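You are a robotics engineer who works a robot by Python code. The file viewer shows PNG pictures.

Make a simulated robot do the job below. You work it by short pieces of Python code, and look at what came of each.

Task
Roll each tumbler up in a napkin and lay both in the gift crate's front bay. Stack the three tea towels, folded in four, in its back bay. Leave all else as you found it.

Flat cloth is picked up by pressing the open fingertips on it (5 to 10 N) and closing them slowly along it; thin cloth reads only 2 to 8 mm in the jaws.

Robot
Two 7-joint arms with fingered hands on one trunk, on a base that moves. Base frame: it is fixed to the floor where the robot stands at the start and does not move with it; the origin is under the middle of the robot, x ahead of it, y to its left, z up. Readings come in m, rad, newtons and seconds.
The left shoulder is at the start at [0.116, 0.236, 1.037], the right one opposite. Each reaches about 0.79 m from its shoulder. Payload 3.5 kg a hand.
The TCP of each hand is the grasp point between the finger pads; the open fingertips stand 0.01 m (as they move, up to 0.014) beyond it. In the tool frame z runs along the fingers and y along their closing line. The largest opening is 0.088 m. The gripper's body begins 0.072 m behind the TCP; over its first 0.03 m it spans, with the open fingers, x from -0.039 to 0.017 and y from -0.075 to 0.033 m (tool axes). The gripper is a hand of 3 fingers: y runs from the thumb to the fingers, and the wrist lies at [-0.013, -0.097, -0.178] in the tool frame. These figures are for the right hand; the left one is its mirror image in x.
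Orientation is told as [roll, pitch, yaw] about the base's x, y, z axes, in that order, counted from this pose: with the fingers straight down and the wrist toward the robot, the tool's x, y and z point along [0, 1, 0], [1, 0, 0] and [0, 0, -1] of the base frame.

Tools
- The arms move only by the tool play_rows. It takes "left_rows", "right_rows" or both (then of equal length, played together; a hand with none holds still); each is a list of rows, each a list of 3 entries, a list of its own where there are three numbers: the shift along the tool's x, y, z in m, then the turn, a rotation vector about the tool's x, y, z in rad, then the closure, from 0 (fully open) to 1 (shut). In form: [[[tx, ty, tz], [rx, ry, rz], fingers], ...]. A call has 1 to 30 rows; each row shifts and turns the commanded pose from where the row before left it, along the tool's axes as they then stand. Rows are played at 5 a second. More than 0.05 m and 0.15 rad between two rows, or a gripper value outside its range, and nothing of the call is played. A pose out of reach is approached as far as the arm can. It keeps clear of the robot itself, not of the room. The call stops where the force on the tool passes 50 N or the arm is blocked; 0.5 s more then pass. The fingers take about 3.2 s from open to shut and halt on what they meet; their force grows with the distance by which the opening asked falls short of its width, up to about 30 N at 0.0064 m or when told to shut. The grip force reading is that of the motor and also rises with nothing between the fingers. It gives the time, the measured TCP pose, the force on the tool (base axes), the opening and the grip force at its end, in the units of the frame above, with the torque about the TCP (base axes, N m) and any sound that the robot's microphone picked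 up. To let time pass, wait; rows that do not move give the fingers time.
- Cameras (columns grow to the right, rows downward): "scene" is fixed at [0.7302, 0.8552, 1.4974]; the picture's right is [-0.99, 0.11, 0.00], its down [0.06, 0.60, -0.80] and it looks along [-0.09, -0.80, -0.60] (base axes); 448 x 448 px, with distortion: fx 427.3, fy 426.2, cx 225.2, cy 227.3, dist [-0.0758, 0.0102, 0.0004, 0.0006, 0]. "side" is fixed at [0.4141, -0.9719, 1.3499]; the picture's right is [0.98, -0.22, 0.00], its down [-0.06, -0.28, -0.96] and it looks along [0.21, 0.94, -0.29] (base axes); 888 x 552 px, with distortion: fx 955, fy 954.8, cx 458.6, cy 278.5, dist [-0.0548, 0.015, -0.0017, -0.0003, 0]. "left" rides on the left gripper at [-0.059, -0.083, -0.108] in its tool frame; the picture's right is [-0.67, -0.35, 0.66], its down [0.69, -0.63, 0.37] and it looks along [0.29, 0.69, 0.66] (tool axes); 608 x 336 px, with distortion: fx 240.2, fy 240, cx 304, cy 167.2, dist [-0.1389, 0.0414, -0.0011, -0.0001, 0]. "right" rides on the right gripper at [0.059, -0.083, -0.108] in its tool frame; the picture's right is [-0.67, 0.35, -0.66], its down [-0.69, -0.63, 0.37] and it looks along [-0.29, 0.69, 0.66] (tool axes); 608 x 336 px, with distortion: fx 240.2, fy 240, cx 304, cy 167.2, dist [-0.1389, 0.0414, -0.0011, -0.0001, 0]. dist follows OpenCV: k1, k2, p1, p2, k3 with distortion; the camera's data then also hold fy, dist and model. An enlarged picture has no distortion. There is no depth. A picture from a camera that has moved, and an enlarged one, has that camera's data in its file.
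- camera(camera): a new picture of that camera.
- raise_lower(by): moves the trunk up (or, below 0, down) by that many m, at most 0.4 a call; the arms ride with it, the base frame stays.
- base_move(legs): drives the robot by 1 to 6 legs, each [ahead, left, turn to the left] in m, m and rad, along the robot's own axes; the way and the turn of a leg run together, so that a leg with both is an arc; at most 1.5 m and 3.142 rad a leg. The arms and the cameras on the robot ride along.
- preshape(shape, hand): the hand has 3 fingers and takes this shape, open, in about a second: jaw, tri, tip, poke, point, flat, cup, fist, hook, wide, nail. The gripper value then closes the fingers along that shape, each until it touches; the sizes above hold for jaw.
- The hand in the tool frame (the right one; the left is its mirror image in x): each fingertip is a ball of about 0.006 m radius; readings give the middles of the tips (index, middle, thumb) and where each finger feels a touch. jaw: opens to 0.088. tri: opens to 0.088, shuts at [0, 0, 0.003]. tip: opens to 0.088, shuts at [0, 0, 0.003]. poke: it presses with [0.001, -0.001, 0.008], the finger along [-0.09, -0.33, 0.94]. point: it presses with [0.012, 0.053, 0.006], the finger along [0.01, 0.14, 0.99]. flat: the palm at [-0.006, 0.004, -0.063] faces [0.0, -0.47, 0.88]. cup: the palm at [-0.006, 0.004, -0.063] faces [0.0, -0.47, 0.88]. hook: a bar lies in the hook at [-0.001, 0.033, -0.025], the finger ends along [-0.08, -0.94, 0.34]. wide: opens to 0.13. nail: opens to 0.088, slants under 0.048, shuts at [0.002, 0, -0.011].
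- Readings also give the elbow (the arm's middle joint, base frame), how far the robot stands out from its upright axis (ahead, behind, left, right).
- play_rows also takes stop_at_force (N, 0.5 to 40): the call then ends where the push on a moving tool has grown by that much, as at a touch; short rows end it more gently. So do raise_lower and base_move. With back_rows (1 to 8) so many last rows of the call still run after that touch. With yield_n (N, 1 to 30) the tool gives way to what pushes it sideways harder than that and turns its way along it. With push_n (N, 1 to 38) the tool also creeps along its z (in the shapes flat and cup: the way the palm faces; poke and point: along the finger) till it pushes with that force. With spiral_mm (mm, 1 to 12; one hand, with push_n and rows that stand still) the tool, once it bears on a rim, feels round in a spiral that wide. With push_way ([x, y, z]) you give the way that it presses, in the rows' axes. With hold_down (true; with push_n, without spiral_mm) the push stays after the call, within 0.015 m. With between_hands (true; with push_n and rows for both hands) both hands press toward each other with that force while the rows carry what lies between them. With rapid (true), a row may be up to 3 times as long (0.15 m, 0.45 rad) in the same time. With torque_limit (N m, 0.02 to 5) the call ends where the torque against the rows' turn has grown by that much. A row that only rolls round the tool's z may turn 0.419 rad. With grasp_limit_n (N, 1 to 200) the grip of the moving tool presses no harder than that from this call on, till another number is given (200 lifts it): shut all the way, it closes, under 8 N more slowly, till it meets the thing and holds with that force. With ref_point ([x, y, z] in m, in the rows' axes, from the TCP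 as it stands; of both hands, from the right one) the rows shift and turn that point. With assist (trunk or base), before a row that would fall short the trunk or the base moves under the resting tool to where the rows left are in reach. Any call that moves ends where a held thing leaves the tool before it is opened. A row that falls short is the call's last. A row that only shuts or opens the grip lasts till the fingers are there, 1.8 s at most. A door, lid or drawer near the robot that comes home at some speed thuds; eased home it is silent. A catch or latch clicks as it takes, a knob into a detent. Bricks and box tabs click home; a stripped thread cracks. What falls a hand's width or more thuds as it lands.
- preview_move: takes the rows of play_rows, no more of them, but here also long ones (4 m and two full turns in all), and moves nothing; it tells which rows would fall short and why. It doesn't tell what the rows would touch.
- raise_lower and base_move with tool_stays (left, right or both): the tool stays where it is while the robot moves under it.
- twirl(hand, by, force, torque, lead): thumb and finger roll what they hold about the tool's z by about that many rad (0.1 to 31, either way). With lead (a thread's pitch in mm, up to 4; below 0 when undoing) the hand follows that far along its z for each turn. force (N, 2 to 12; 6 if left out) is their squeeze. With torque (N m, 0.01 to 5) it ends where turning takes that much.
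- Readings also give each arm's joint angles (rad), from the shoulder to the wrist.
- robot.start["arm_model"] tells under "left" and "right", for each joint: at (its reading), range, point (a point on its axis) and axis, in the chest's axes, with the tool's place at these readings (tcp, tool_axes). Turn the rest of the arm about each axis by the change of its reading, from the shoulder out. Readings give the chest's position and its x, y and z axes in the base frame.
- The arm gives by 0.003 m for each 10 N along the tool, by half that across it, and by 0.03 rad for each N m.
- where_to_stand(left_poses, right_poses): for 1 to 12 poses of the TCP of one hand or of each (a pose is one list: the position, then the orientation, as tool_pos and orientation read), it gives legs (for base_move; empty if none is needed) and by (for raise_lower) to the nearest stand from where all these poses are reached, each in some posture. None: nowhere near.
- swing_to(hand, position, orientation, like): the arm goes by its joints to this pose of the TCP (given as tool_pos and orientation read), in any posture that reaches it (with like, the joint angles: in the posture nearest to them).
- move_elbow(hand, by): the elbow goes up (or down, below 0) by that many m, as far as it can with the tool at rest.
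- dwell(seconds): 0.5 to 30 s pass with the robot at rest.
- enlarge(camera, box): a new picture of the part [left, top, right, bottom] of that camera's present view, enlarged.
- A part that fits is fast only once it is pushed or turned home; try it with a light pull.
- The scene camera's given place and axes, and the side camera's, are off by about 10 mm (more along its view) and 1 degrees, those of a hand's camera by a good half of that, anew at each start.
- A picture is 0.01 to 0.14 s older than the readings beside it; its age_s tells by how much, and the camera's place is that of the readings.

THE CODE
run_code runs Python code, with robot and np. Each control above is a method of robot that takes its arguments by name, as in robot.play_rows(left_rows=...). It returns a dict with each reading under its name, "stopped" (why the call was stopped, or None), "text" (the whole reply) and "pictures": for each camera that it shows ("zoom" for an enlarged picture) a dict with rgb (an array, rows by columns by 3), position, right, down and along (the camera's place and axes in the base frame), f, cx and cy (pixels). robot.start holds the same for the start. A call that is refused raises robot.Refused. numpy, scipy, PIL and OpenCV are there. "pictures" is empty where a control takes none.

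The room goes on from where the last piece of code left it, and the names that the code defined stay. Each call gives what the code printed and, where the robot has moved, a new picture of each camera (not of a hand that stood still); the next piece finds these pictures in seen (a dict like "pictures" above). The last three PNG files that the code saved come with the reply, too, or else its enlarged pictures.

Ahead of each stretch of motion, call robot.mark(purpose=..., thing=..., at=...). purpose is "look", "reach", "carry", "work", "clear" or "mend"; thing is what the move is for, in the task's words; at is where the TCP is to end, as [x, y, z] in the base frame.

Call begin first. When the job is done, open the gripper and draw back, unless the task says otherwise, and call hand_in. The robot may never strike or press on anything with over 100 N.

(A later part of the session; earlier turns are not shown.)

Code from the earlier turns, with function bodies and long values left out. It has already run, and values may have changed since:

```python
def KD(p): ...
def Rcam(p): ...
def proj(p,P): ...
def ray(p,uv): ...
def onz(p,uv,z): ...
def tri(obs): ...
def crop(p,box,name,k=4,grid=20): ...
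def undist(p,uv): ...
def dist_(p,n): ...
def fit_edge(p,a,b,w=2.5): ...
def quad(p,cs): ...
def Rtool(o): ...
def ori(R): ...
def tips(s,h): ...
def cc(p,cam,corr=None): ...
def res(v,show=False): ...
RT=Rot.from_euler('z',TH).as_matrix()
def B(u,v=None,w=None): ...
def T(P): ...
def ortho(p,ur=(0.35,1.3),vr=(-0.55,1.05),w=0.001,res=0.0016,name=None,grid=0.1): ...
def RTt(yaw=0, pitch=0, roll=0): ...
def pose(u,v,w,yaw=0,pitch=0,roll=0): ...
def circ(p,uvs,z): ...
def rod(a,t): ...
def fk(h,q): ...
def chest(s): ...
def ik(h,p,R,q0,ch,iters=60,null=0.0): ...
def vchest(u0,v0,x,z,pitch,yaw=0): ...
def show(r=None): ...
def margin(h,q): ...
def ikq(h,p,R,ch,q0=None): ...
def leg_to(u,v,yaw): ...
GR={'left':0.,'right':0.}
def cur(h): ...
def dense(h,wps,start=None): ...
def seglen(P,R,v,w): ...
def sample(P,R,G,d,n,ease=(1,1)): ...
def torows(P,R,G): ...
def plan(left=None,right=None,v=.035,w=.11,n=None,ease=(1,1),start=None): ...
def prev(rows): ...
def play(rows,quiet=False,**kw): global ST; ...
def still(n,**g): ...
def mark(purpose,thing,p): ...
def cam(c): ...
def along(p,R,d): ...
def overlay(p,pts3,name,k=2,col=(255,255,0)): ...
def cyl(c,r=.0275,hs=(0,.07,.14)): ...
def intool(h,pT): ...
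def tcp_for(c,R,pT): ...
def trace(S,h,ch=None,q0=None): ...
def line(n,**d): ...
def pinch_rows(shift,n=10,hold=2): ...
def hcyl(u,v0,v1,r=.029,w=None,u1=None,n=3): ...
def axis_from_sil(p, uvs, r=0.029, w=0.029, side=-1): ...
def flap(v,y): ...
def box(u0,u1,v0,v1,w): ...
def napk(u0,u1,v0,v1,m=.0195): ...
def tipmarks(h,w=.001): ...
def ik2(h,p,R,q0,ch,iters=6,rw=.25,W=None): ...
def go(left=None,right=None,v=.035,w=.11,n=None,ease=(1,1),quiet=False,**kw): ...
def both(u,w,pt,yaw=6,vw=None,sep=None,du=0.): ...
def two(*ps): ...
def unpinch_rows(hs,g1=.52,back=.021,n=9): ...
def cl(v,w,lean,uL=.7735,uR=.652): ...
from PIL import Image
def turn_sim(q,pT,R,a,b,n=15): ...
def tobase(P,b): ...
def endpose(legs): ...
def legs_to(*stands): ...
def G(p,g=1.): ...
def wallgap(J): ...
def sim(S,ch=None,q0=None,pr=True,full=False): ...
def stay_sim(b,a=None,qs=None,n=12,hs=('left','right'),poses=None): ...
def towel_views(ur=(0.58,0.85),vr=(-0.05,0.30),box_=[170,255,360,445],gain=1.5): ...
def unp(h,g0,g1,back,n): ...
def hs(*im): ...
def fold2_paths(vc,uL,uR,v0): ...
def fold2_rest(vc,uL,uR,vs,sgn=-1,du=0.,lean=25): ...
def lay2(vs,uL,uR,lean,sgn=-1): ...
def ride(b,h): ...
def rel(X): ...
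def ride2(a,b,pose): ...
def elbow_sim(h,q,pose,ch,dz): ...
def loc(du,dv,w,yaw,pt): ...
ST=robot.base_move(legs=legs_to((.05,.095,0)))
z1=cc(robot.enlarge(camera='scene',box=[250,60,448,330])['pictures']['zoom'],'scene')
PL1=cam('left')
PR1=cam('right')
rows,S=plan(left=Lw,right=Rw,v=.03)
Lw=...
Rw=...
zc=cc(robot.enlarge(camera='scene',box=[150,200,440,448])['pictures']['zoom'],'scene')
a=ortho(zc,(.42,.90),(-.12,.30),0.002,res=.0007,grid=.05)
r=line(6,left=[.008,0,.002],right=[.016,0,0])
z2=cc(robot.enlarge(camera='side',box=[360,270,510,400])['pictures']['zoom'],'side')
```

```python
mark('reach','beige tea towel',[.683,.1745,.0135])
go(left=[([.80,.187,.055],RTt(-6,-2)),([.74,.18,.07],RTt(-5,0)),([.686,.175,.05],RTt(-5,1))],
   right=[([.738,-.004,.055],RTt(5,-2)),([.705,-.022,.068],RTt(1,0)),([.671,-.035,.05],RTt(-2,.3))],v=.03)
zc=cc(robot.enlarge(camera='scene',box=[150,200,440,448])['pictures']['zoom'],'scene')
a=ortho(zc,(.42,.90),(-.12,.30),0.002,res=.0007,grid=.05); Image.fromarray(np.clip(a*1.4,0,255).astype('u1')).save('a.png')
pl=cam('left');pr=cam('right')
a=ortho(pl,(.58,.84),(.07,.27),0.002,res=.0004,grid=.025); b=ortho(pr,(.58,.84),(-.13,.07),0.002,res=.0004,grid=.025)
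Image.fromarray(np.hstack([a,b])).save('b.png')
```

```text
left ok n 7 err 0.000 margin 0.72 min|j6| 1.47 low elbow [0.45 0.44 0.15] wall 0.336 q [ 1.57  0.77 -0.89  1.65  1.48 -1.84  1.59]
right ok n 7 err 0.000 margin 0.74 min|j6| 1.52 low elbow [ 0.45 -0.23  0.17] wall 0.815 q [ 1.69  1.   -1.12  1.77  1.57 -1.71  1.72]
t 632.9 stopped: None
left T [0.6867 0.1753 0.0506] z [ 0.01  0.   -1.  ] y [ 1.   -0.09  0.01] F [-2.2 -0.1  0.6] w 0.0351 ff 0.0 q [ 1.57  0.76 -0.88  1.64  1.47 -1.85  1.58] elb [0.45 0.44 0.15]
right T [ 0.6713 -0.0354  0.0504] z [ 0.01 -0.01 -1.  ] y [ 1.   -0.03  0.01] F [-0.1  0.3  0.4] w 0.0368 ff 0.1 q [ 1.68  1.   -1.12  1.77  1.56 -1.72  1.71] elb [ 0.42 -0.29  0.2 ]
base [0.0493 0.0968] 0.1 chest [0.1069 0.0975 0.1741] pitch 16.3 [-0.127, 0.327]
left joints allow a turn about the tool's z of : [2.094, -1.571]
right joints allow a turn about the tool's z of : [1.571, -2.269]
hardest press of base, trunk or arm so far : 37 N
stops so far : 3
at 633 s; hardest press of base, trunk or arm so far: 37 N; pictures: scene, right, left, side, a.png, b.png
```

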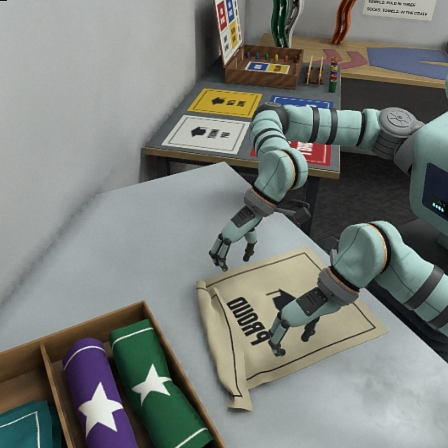

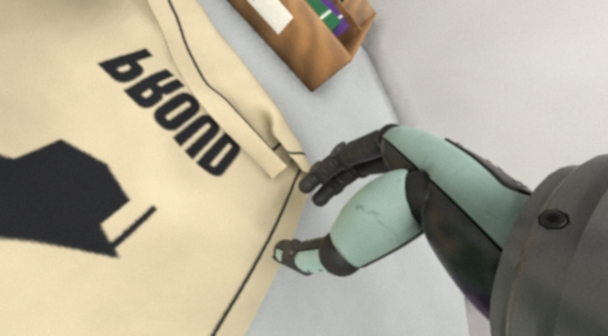

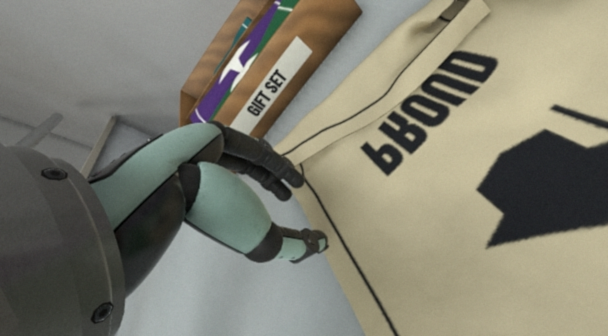

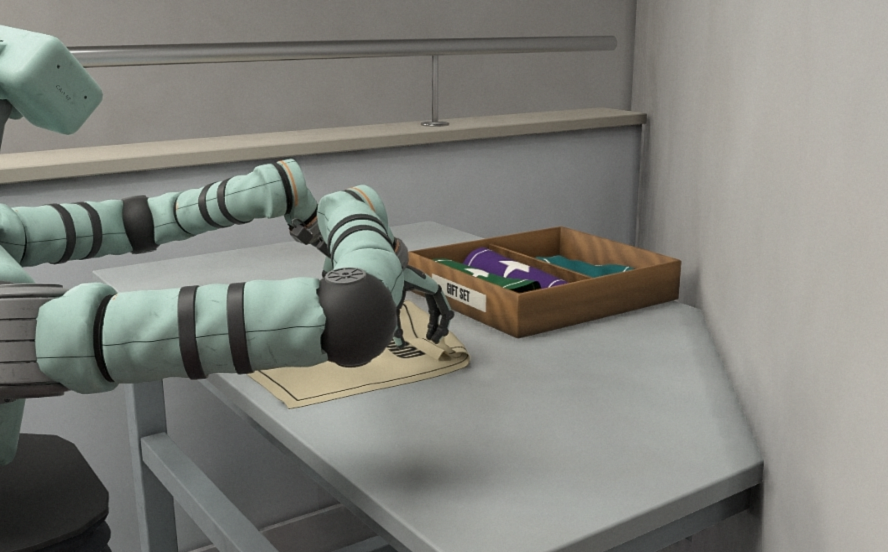

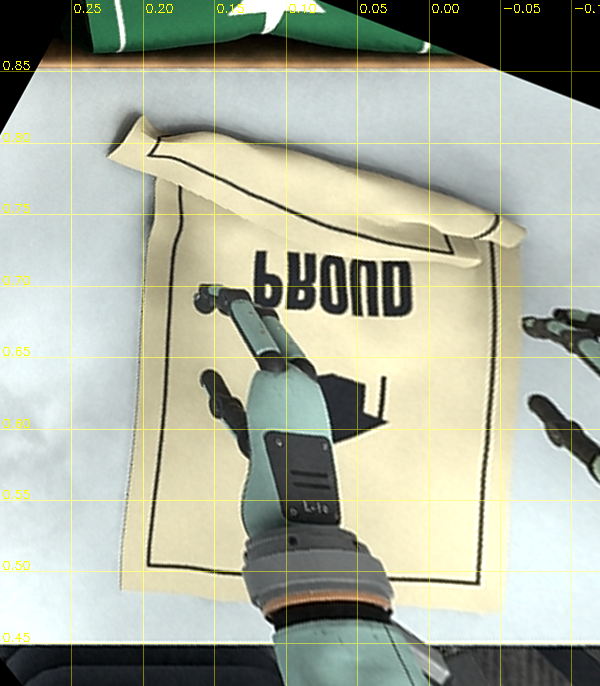

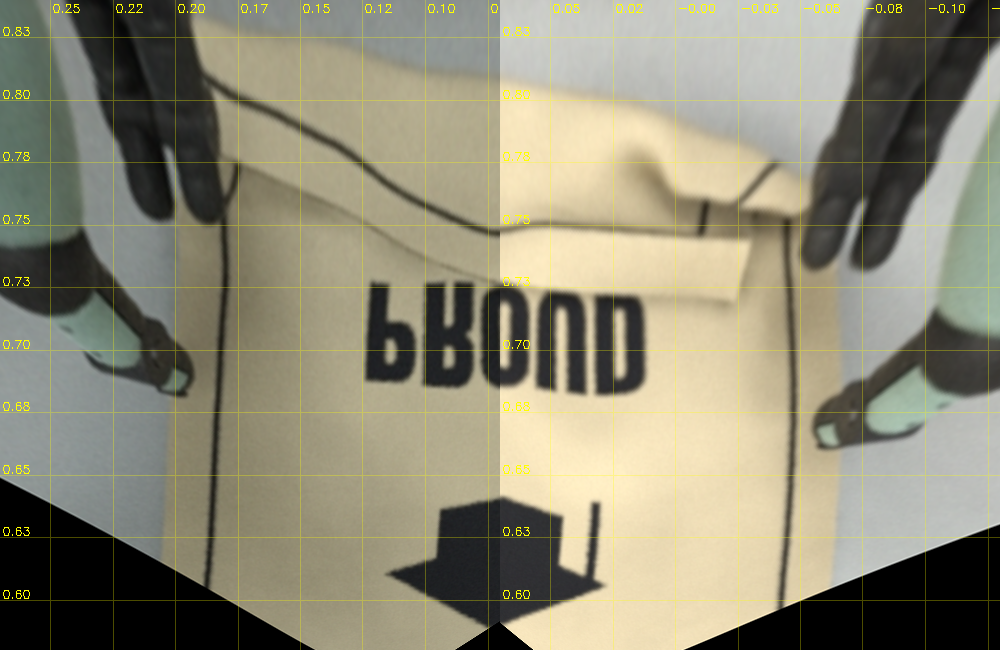

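```python
go(left=[([.682,.175,.0135],RTt(-5,1),.58)],right=[([.668,-.037,.0135],RTt(-2,.3),.58)],v=.02,quiet=True)
mark('work','beige tea towel',[.682,.175,.01])
play(still(6,left=.58,right=.58),push_n=9.5,quiet=True)
print([ (h,T(tips(ST,h)).round(3),np.round(ST[h+'_contact_force'],1)) for h in('left','right')])
play(pinch_rows({'left':0,'right':0},n=11),push_n=9.5)
```

```text
[('left', array([[0.705, 0.169, 0.008],
       [0.706, 0.181, 0.009],
       [0.657, 0.177, 0.008]]), array([-1.8,  1. , 11.5])), ('right', array([[ 0.692, -0.034,  0.008],
       [ 0.691, -0.047,  0.008],
       [ 0.642, -0.037,  0.009]]), array([ 1.9, -0.8, 10.4]))]
STOPPED stopped in row 2 (right hand): the held thing left the tool; the commanded pose is now the measured one
t 637.5 stopped: stopped in row 2 (right hand): the held thing left the tool; the commanded pose is now the measured one
left T [0.6818 0.1753 0.01  ] z [ 0.02 -0.   -1.  ] y [ 1.   -0.09  0.02] F [-1.5 -0.5  4.7] w 0.0177 ff 2.5 q [ 1.48  0.75 -0.91  1.67  1.36 -1.78  1.58] elb [0.44 0.44 0.12]
right T [ 0.6674 -0.0362  0.0108] z [ 0.01  0.   -1.  ] y [ 1.   -0.04  0.01] F [-0.4 -0.3  5.6] w 0.0333 ff 0.0 q [ 1.6   0.99 -1.13  1.8   1.45 -1.66  1.74] elb [ 0.42 -0.29  0.18]
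base [0.0493 0.0968] 0.1 chest [0.1054 0.0976 0.1742] pitch 16.2 [-0.128, 0.326]
left_mean force : [-1.92, 0.02, 6.26]
right_mean force : [0.38, -1.07, 7.13]
left joints allow a turn about the tool's z of : [2.094, -1.047]
right joints allow a turn about the tool's z of : [1.571, -2.443]
hardest press of base, trunk or arm so far : 37 N
stops so far : 3
stopped in row 2 (right hand) : the held thing left the tool; the commanded pose is now the measured one
at 638 s; hardest press of base, trunk or arm so far: 37 N; pictures: scene, right, left, side
```

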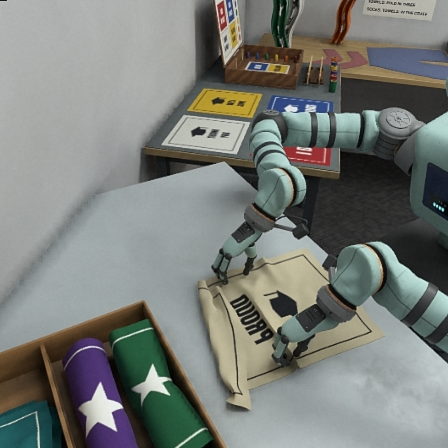

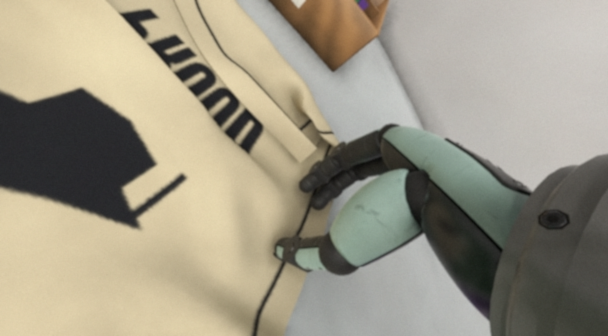

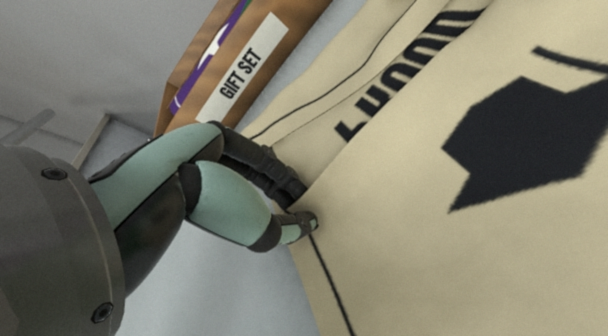

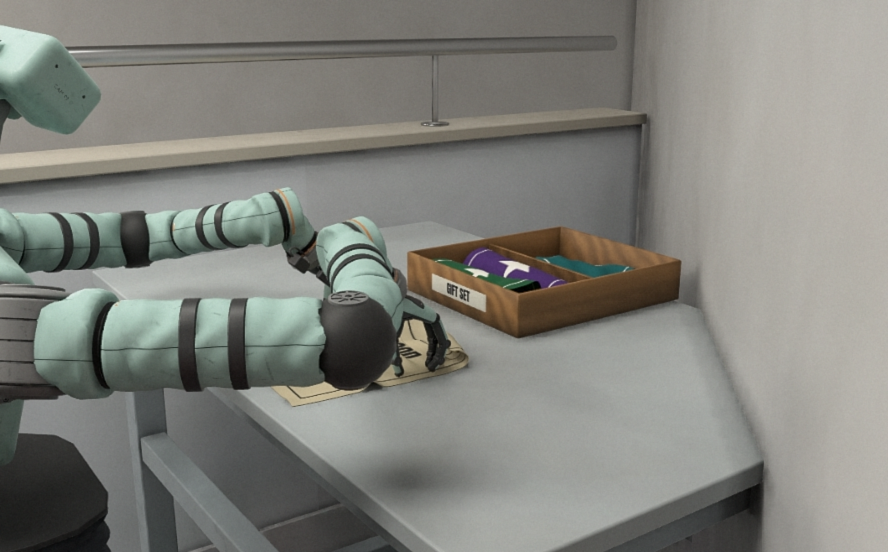

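```python
GR['left']=.80;GR['right']=.62
r=still(2,left=.80,right=.62); r2=pinch_rows({'left':0,'right':0},n=10)
play({h:r[h]+r2[h] for h in r},push_n=9.5)
```

```text
STOPPED stopped in row 4 (right hand): the held thing left the tool; the commanded pose is now the measured one
t 639.4 stopped: stopped in row 4 (right hand): the held thing left the tool; the commanded pose is now the measured one
left T [0.6823 0.1758 0.0098] z [ 0.02 -0.   -1.  ] y [ 1.   -0.09  0.02] F [-2.  -0.1  0.7] w 0.0116 ff 15.7 q [ 1.48  0.75 -0.91  1.67  1.36 -1.78  1.58] elb [0.44 0.44 0.12]
right T [ 0.6683 -0.0355  0.0111] z [ 0.01  0.   -1.  ] y [ 1.   -0.04  0.01] F [-0.6 -0.5  9.7] w 0.0264 ff 0.0 q [ 1.6   0.99 -1.13  1.79  1.45 -1.66  1.74] elb [ 0.42 -0.29  0.18]
base [0.0493 0.0968] 0.1 chest [0.1055 0.0978 0.1742] pitch 16.2 [-0.128, 0.326]
left_mean force : [-1.41, -1.17, 8.94]
right_mean force : [-0.04, -0.34, 6.52]
left joints allow a turn about the tool's z of : [2.094, -1.047]
right joints allow a turn about the tool's z of : [1.571, -2.443]
hardest press of base, trunk or arm so far : 37 N
stops so far : 3
stopped in row 4 (right hand) : the held thing left the tool; the commanded pose is now the measured one
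at 639 s; hardest press of base, trunk or arm so far: 37 N; pictures: scene, right, left, side
```

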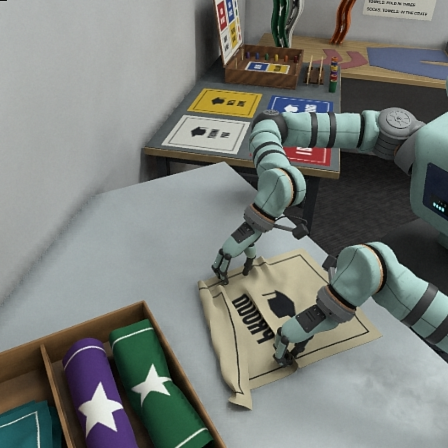

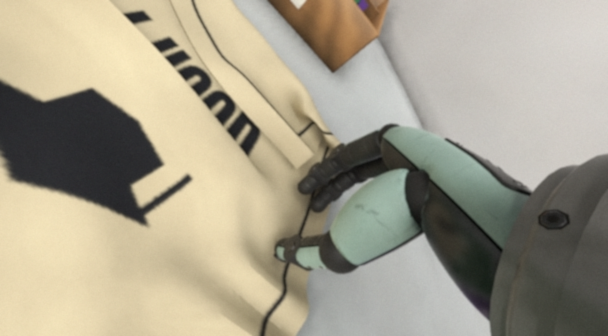

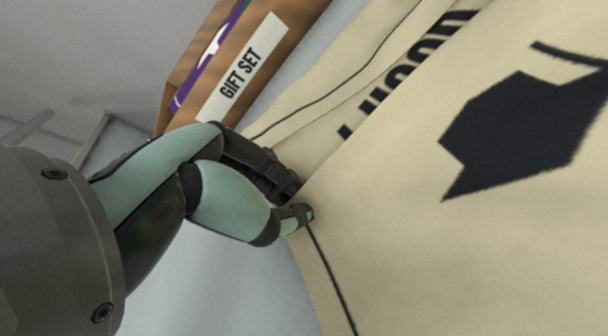

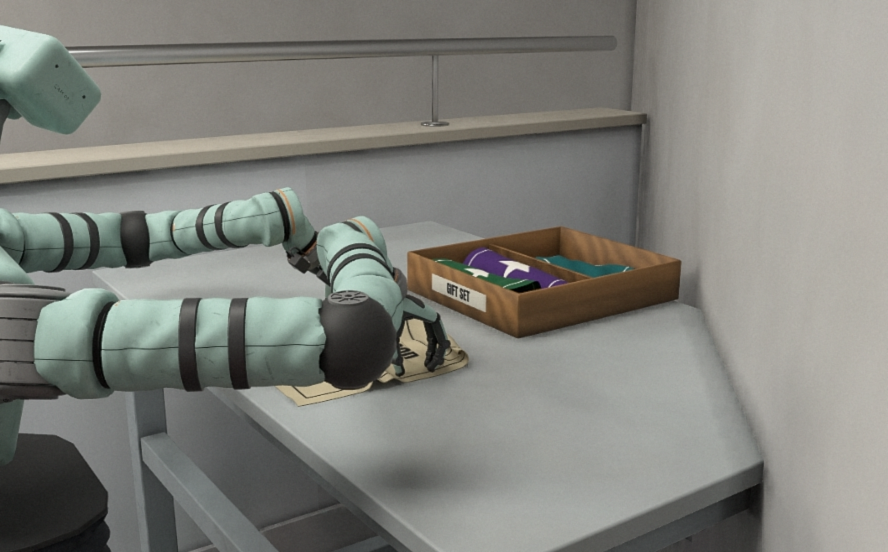

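```python
z2=cc(robot.enlarge(camera='side',box=[350,310,480,400])['pictures']['zoom'],'side');Image.fromarray(z2['rgb']).save('b.png')
z4=cc(robot.enlarge(camera='right',box=[180,110,400,336])['pictures']['zoom'],'right');Image.fromarray(z4['rgb']).save('a.png')
zc=cc(robot.enlarge(camera='scene',box=[190,230,400,420])['pictures']['zoom'],'scene')
a=ortho(zc,(.42,.90),(-.12,.30),0.002,res=.0007,grid=.05); Image.fromarray(np.clip(a*1.4,0,255).astype('u1')).save('c.png')
print(ST['text'][-1500:])
print([ (h,T(tips(ST,h)).round(4)) for h in('left','right')])
```

```text
tool_pos: [0.5607, 0.4267, 0.8778]
left_orientation: [-0.002, -0.023, 0.311]
left_contact_force: [-1.8, -0.9, 0.7]
left_mean force: [-1.41, -1.17, 8.94]
left_wrist_torque: [-0.03, -0.08, 0.04]
left_gripper_width: 0.0116
left_finger_force: 15.7
left_shape: jaw
left_fingertips: [[-0.0055, 0.0081, 0.0017], [0.0093, 0.0094, 0.0021], [-0.0005, -0.0039, 0.0006]]
left_joint angles: [1.484, 0.754, -0.906, 1.672, 1.363, -1.777, 1.58]
left_elbow: [0.236, 0.5779, 0.991]
right_tool_pos: [0.6298, 0.2265, 0.8791]
right_orientation: [0.003, -0.009, 0.358]
right_contact_force: [-0.4, -0.7, 9.7]
right_mean force: [-0.04, -0.34, 6.52]
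right_wrist_torque: [0.14, 0.12, -0.11]
right_gripper_width: 0.0264
right_finger_force: 0.0
right_shape: jaw
right_fingertips: [[0.0053, 0.0243, 0.0039], [-0.0105, 0.0202, 0.0045], [-0.0007, -0.0237, 0.0027]]
right_joint angles: [1.604, 0.986, -1.134, 1.792, 1.454, -1.655, 1.735]
right_elbow: [0.504, -0.107, 1.044]
left joints allow a turn about the tool's z of: [2.094, -1.047]
right joints allow a turn about the tool's z of: [1.571, -2.443]
trunk travel left (down, up): [-0.128, 0.326]
robot x, y, heading: [0.0079, 0.1083, 0.4]
stands out: [0.68, 0.26, 0.41, 0.45]
chest position: [0.0593, 0.1311, 1.0422]
chest axes: [[0.8854, 0.3713, -0.2797], [-0.3868, 0.9222, -0.0002], [0.2578, 0.1083, 0.9601]]
hardest press of base, trunk or arm so far: 37 N
stops so far: 3
stopped in row 4 (right hand): the held thing left the tool; the commanded pose is now the measured one
[('left', array([[0.6899, 0.1696, 0.0083],
       [0.6925, 0.1843, 0.0079],
       [0.6784, 0.1757, 0.0091]])), ('right', array([[ 0.6929, -0.0312,  0.0074],
       [ 0.6882, -0.0468,  0.0068],
       [ 0.6447, -0.0352,  0.0082]]))]
at 640 s; hardest press of base, trunk or arm so far: 37 N; pictures: b.png, a.png, c.png
```

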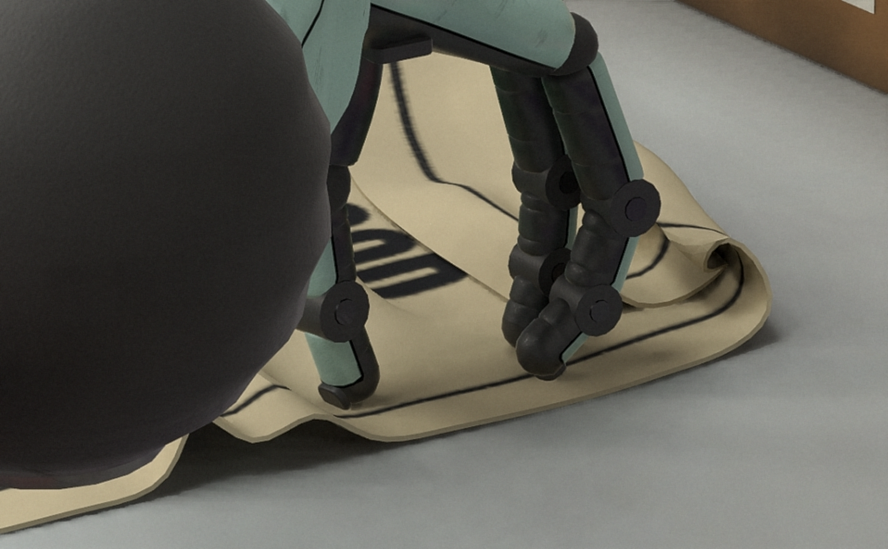

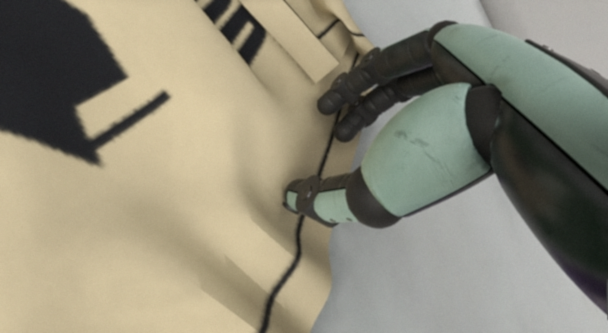

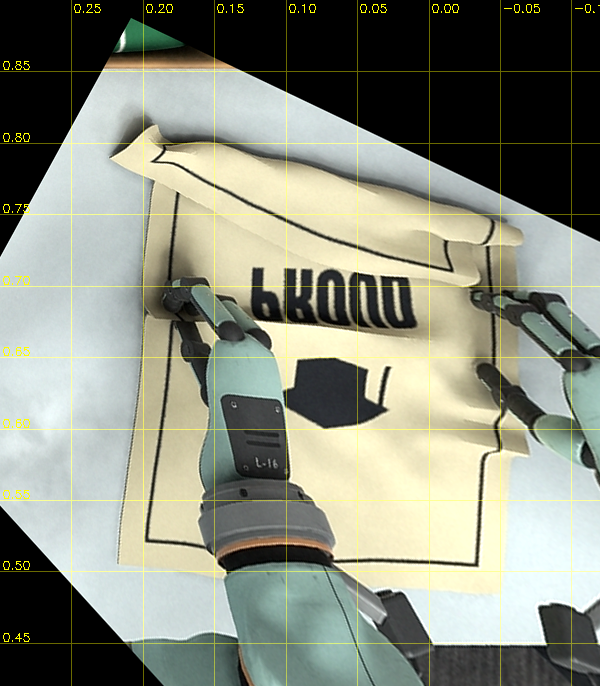

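```python
GR['right']=.62
mark('mend','beige tea towel',[.664,-.037,.022])
go(right=[([.666,-.037,.024],RTt(-2,1.2),.58)],v=.01,quiet=True)
GR['left']=.88
r=still(2,left=.88); r['left']+=pinch_rows({'left':0},n=4)['left']
play(r,push_n=9.5)
pr=cam('right')
z2=cc(robot.enlarge(camera='side',box=[350,310,480,400])['pictures']['zoom'],'side');Image.fromarray(z2['rgb']).save('b.png')
zc=cc(robot.enlarge(camera='scene',box=[190,230,400,420])['pictures']['zoom'],'scene')
a=ortho(zc,(.42,.90),(-.12,.30),0.002,res=.0007,grid=.05); Image.fromarray(np.clip(a*1.4,0,255).astype('u1')).save('c.png')
b=ortho(pr,(.55,.80),(-.13,.12),0.002,res=.0004,grid=.025,name='a.png')
print([ (h,T(tips(ST,h)).round(4)) for h in('left','right')])
```

```text
t 642.9 stopped: None
left T [0.6827 0.1758 0.0096] z [ 0.02 -0.   -1.  ] y [ 1.   -0.09  0.02] F [-2.4  2.1 10. ] w 0.0055 ff 29.7 q [ 1.48  0.75 -0.9   1.67  1.36 -1.78  1.58] elb [0.44 0.44 0.12]
right T [ 0.6655 -0.0376  0.0204] z [ 0.02 -0.   -1.  ] y [ 1.   -0.04  0.02] F [ 0.9 -0.7 -0.2] w 0.0374 ff 0.1 q [ 1.62  1.   -1.13  1.81  1.47 -1.67  1.74] elb [ 0.42 -0.3   0.18]
base [0.0493 0.0968] 0.1 chest [0.1054 0.0977 0.1743] pitch 16.2 [-0.128, 0.326]
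left_mean force : [-2.24, 0.25, 8.3]
right_mean force : [1.13, -0.37, -0.27]
left joints allow a turn about the tool's z of : [2.094, -1.047]
hardest press of base, trunk or arm so far : 37 N
stops so far : 3
[('left', array([[0.6877, 0.1694, 0.008 ],
       [0.6901, 0.1812, 0.0069],
       [0.678 , 0.1754, 0.0085]])), ('right', array([[ 0.6893, -0.034 ,  0.0172],
       [ 0.69  , -0.0475,  0.0179],
       [ 0.64  , -0.0384,  0.0177]]))]
at 643 s; hardest press of base, trunk or arm so far: 37 N; pictures: scene, right, left, side, b.png, c.png, a.png
```

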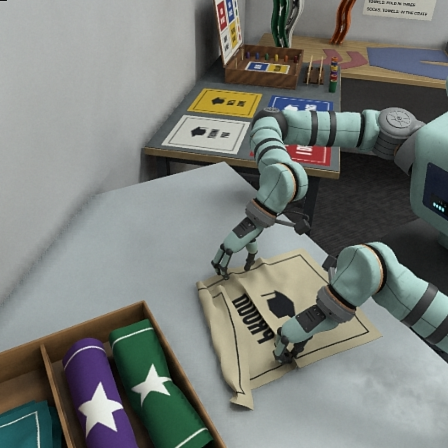

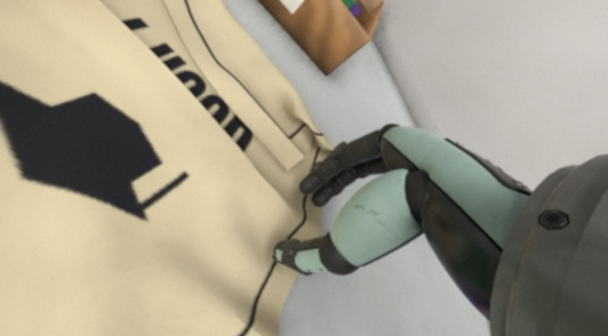

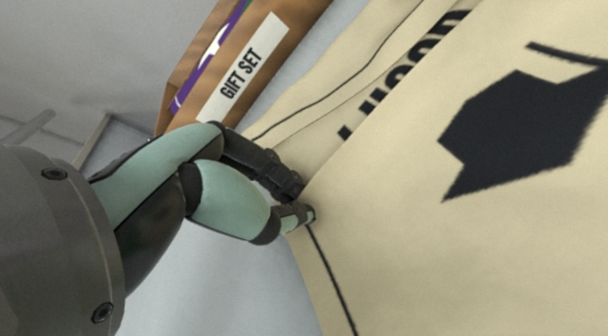

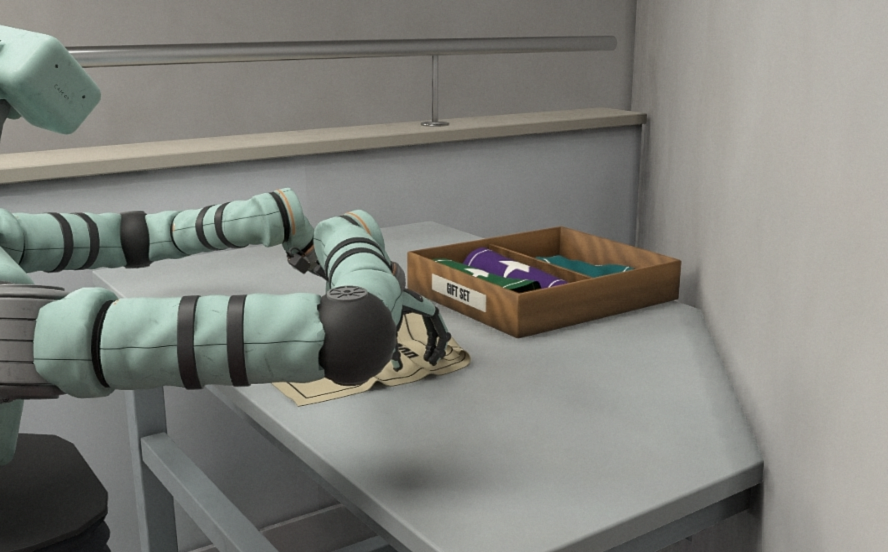

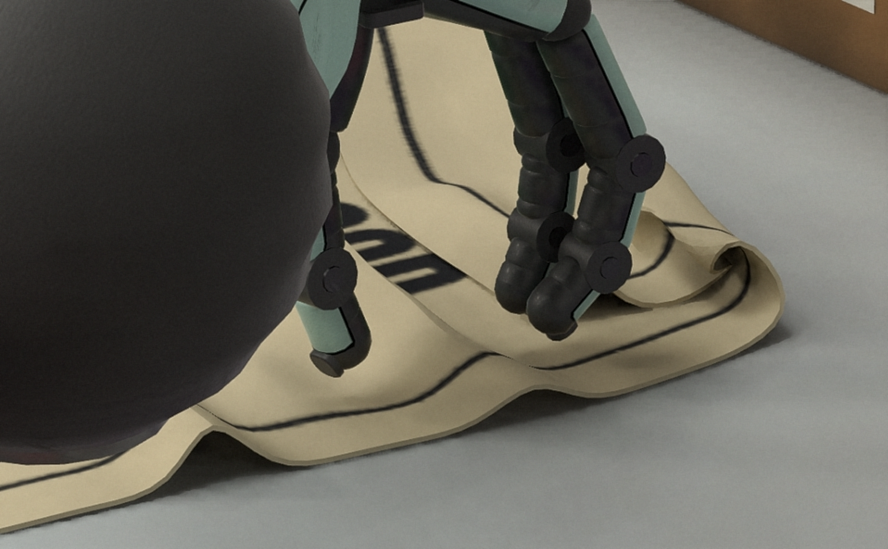

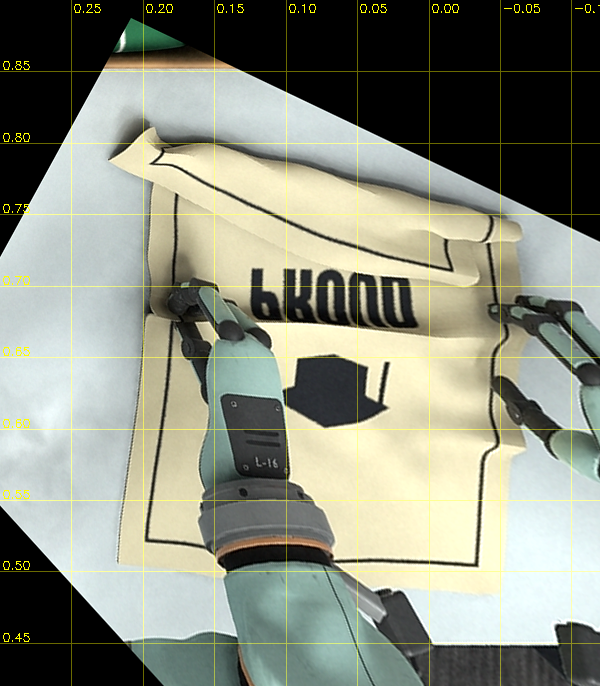

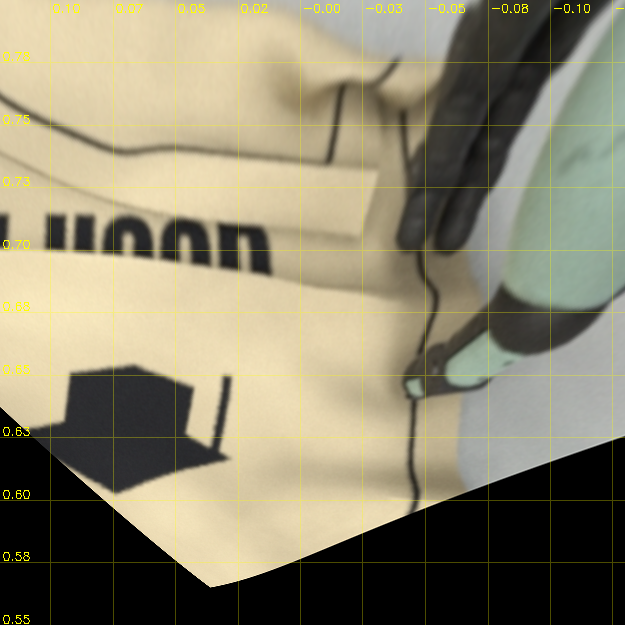

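```python
go(right=[([.670,-.036,.0125],RTt(-2,1.6),.58)],v=.01,quiet=True)
r=still(5,right=.58)
play(r,push_n=9.5,quiet=True)
print(T(tips(ST,'right')).round(4),np.round(ST['right_contact_force'],1))
play(pinch_rows({'right':0},n=11),push_n=9.5)
```

```text
[[ 0.6946 -0.0318  0.008 ]
 [ 0.6954 -0.0453  0.0087]
 [ 0.645  -0.0354  0.0082]] [-0.3 -2.2 10. ]
STOPPED stopped in row 2 (right hand): the held thing left the tool; the commanded pose is now the measured one
t 647.0 stopped: stopped in row 2 (right hand): the held thing left the tool; the commanded pose is now the measured one
left T [0.6826 0.1759 0.0099] z [ 0.02 -0.   -1.  ] y [ 1.   -0.09  0.02] F [-2.3  0.3  2.6] w 0.0052 ff 29.6 q [ 1.48  0.76 -0.9   1.67  1.36 -1.78  1.58] elb [0.44 0.44 0.12]
right T [ 0.672  -0.0352  0.011 ] z [ 0.03 -0.   -1.  ] y [ 1.   -0.03  0.03] F [ 1.7 -0.4  7.9] w 0.0336 ff 0.1 q [ 1.6   0.98 -1.13  1.8   1.42 -1.64  1.73] elb [ 0.42 -0.29  0.17]
base [0.0494 0.0967] -0.0 chest [0.1057 0.0976 0.1742] pitch 16.3 [-0.128, 0.326]
left_mean force : [-3.32, 0.73, 10.39]
right_mean force : [0.88, -0.62, 3.96]
right joints allow a turn about the tool's z of : [1.047, -2.443]
hardest press of base, trunk or arm so far : 37 N
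stops so far : 3
stopped in row 2 (right hand) : the held thing left the tool; the commanded pose is now the measured one
at 647 s; hardest press of base, trunk or arm so far: 37 N; pictures: scene, right, side
```

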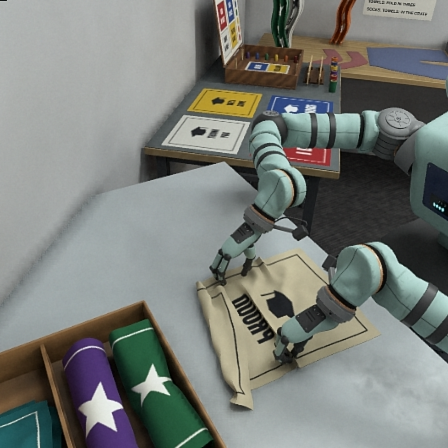

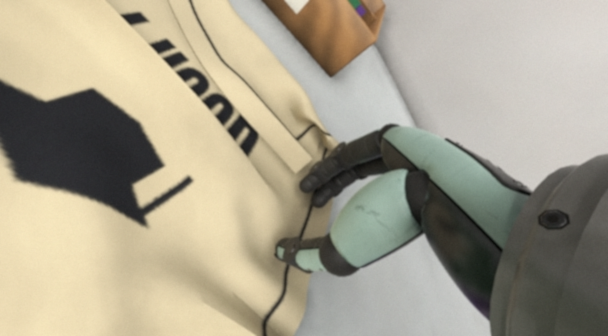

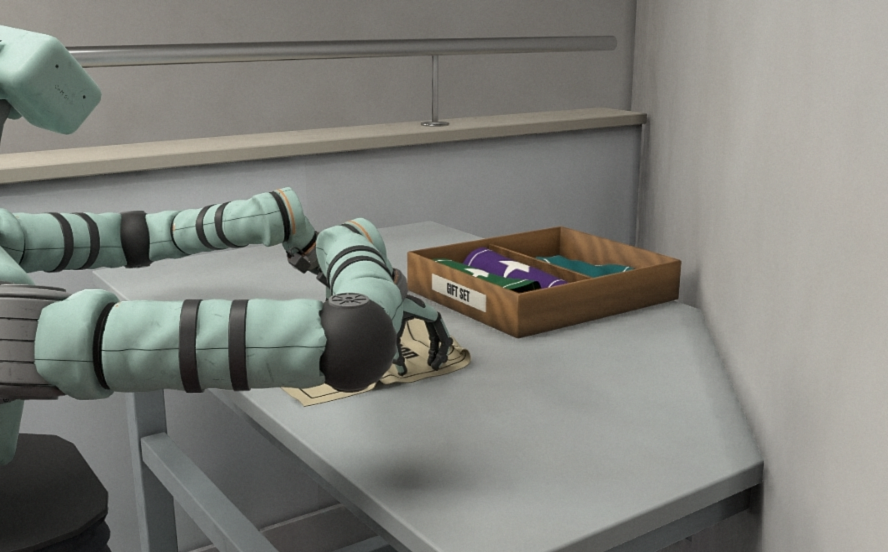

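```python
GR['right']=.62
play(pinch_rows({'right':0},n=9))
print(T(tips(ST,'right')).round(4))
```

```text
t 650.6 stopped: None
left T [0.6825 0.176  0.0104] z [ 0.02 -0.   -1.  ] y [ 1.   -0.09  0.02] F [-2.  -0.4  3.7] w 0.0023 ff 29.7 q [ 1.48  0.76 -0.9   1.67  1.36 -1.78  1.58] elb [0.44 0.44 0.12]
right T [ 0.6714 -0.0356  0.0097] z [ 0.03 -0.   -1.  ] y [ 1.   -0.03  0.03] F [ 0.8 -0.1  5.2] w 0.0046 ff 30.3 q [ 1.59  0.98 -1.13  1.8   1.41 -1.64  1.73] elb [ 0.42 -0.29  0.17]
base [0.0493 0.0968] 0.1 chest [0.1055 0.0975 0.1743] pitch 16.2 [-0.128, 0.326]
left_mean force : [-1.94, -0.85, 2.91]
right_mean force : [0.81, -0.29, 5.59]
right joints allow a turn about the tool's z of : [1.047, -2.443]
hardest press of base, trunk or arm so far : 37 N
stops so far : 3
[[ 0.6794 -0.0312  0.0077]
 [ 0.6753 -0.0479  0.0087]
 [ 0.6677 -0.0347  0.0092]]
at 651 s; hardest press of base, trunk or arm so far: 37 N; pictures: scene, right, left, side
```

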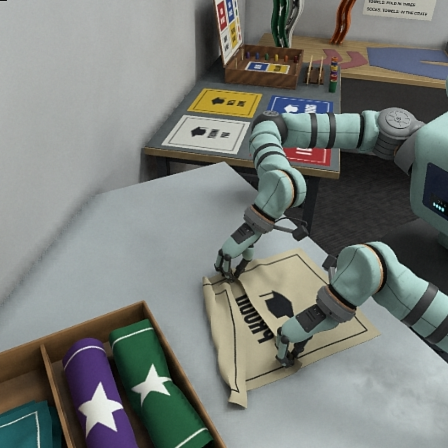

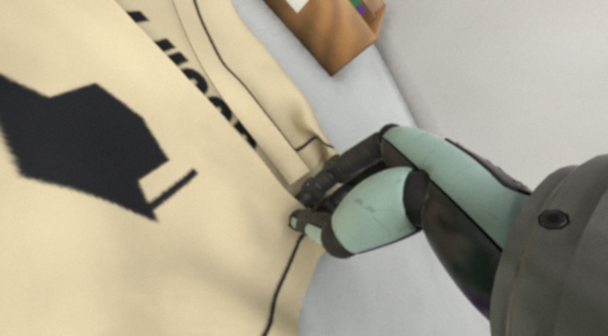

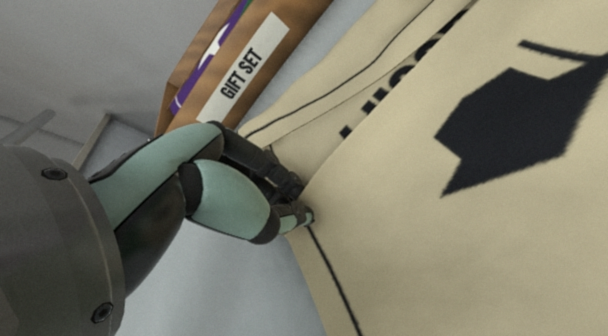

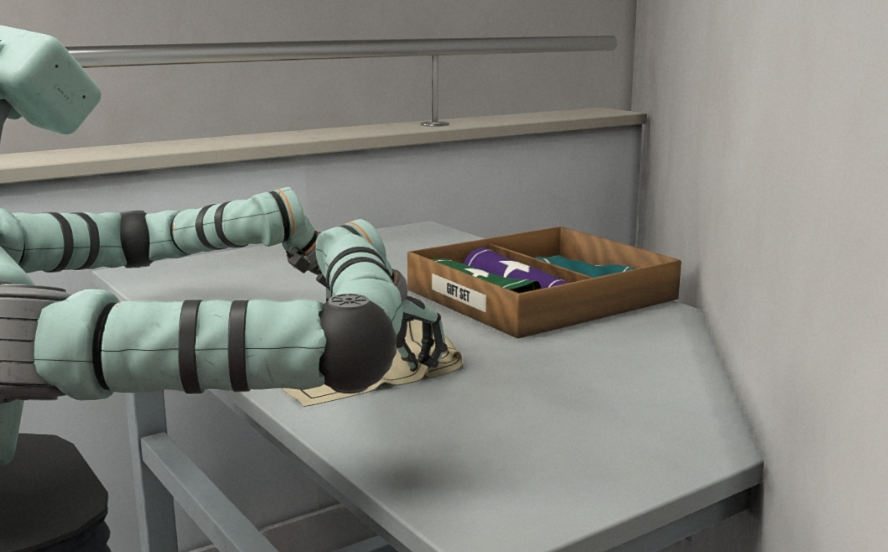

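```python
mark('work','beige tea towel',[.55,.201,.218])
SEP=.212; VW=.095
go(left=[([.68,.178,.05],RTt(-5,1)),([.64,.192,.16],RTt(-4,3)),([.555,.201,.225],RTt(-3,5))],
   right=[([.671,-.034,.05],RTt(-1,1)),([.637,-.02,.16],RTt(2,3)),([.555,-.011,.225],RTt(3,5))],v=.03)
z1=cc(robot.enlarge(camera='scene',box=[230,130,430,350])['pictures']['zoom'],'scene')
z2=cc(robot.enlarge(camera='side',box=[200,150,460,400])['pictures']['zoom'],'side')
Image.fromarray(np.clip(z1['rgb']*1.4,0,255).astype('u1')).save('a.png');Image.fromarray(z2['rgb']).save('b.png')
```

```text
left ok n 11 err 0.000 margin 0.50 min|j6| 1.78 low elbow [0.44 0.44 0.12] wall 0.304 q [ 1.99  1.08 -0.89  2.01  2.13 -2.21  2.06]
right ok n 11 err 0.000 margin 0.49 min|j6| 1.64 low elbow [ 0.42 -0.3   0.17] wall 0.834 q [ 2.12  1.16 -1.07  2.02  2.09 -2.01  1.95]
t 653.5 stopped: None
left T [0.5555 0.2008 0.2237] z [ 0.09 -0.01 -1.  ] y [ 0.99 -0.06  0.09] F [0.8 0.1 0.9] w 0.0 ff 29.4 q [ 1.99  1.08 -0.9   2.02  2.12 -2.19  2.05] elb [0.4  0.48 0.29]
right T [ 0.5558 -0.0109  0.223 ] z [ 0.08  0.   -1.  ] y [1.   0.05 0.08] F [ 0.3 -0.2  1.2] w 0.0003 ff 30.1 q [ 2.13  1.16 -1.08  2.02  2.09 -2.    1.96] elb [ 0.38 -0.3   0.32]
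base [0.0493 0.0968] 0.1 chest [0.1057 0.0976 0.1745] pitch 16.2 [-0.128, 0.326]
left joints allow a turn about the tool's z of : [1.745, -1.396]
right joints allow a turn about the tool's z of : [1.396, -1.745]
hardest press of base, trunk or arm so far : 37 N
stops so far : 3
at 654 s; hardest press of base, trunk or arm so far: 37 N; pictures: scene, right, left, side, a.png, b.png
```

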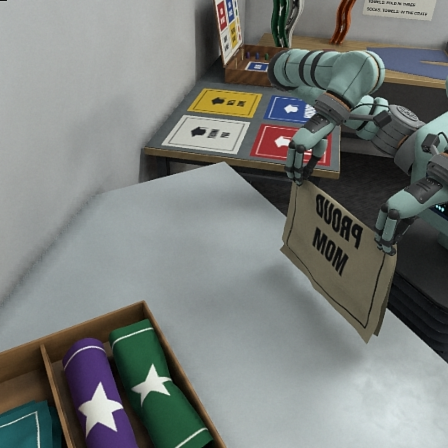

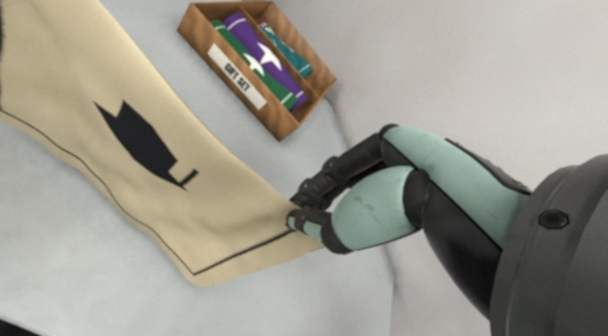

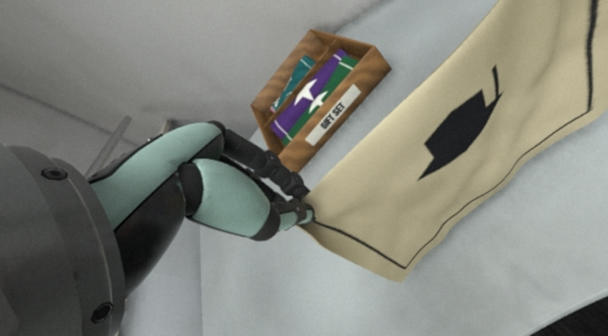

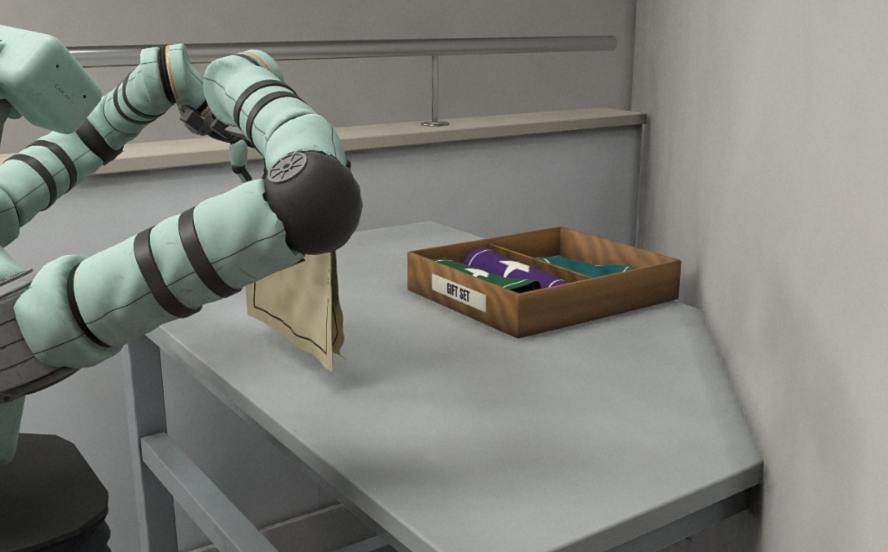

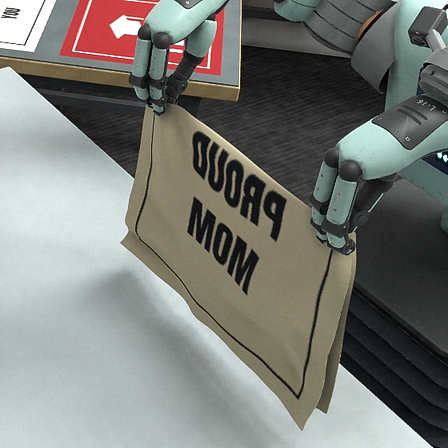

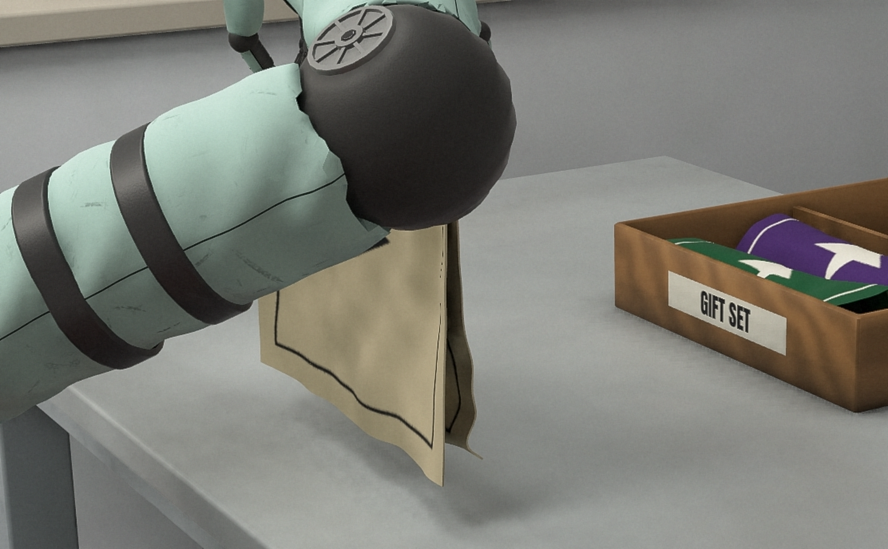

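```python
PL1=cam('left');PR1=cam('right')
for nm,obs in [('nearR',[(PR1,(198,287)),(z2,(442,486))]),('farR',[(z1,(120,243)),(z2,(483,459))]),('nearL',[(z1,(326,413)),(z2,(261,360))]),('nearL2',[(z1,(326,413)),(PL1,(402,281))]),('farline R',[(z1,(136,230)),(z2,(450,432))])]:
    X,e=tri([(a,np.array(b,float)) for a,b in obs]); print(nm,T(X).round(3),np.round(e,1))
# far-left corner on the plane v=0.229
d=ray(z1,np.array([[302,430.]]))[0]; o=T(z1['position']); dT=RT.T@d
for v_ in (.225,.23): print(o+dT*(v_-o[1])/dT[1])
```

```text
nearR [ 0.539 -0.037  0.033] [1.8 3.4]
farR [ 0.565 -0.032  0.041] [1.5 2.6]
nearL [0.537 0.229 0.038] [3.8 4.6]
nearL2 [0.538 0.229 0.041] [4.4 3.1]
farline R [ 0.55  -0.024  0.059] [0.4 0.7]
[0.5504 0.225  0.0195]
[0.5589 0.23   0.0308]
at 655 s; hardest press of base, trunk or arm so far: 37 N; pictures: none, as the robot has not moved
```

```python
VW=.095;SEP=.212
L,R_=two(both(.553,.196,4,3),both(.58,.175,2,3),both(.628,.124,-5,3),both(.692,.06,-16,3),both(.733,.019,-25,3))
go(left=L,right=R_,v=.025)
z2=cc(robot.enlarge(camera='side',box=[290,290,490,410])['pictures']['zoom'],'side');Image.fromarray(z2['rgb']).save('b.png')
```

```text
left ok n 14 err 0.000 margin 0.44 min|j6| 1.96 low elbow [0.46 0.38 0.17] wall 0.295 q [ 1.74  0.49 -0.87  0.76  1.78 -1.96  1.15]
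right ok n 14 err 0.000 margin 0.44 min|j6| 1.83 low elbow [ 0.47 -0.16  0.19] wall 0.815 q [ 1.81  0.55 -1.11  0.76  1.93 -1.84  1.11]
t 659.1 stopped: None
left T [0.7325 0.2023 0.0186] z [-0.42  0.02 -0.91] y [ 0.91 -0.04 -0.42] F [-1.7 -0.9  1.8] w 0.0 ff 29.9 q [ 1.73  0.52 -0.9   0.81  1.79 -1.96  1.18] elb [0.47 0.35 0.17]
right T [ 0.7343 -0.0097  0.0199] z [-0.42 -0.03 -0.91] y [ 0.91  0.05 -0.42] F [0.4 0.3 0.1] w 0.0003 ff 29.6 q [ 1.81  0.56 -1.12  0.8   1.93 -1.83  1.13] elb [ 0.47 -0.16  0.19]
base [0.0493 0.0968] 0.1 chest [0.1077 0.0978 0.1733] pitch 16.4 [-0.128, 0.326]
left joints allow a turn about the tool's z of : [0.698, -0.524]
right joints allow a turn about the tool's z of : [0.524, -0.698]
hardest press of base, trunk or arm so far : 37 N
stops so far : 3
at 659 s; hardest press of base, trunk or arm so far: 37 N; pictures: scene, right, left, side, b.png
```

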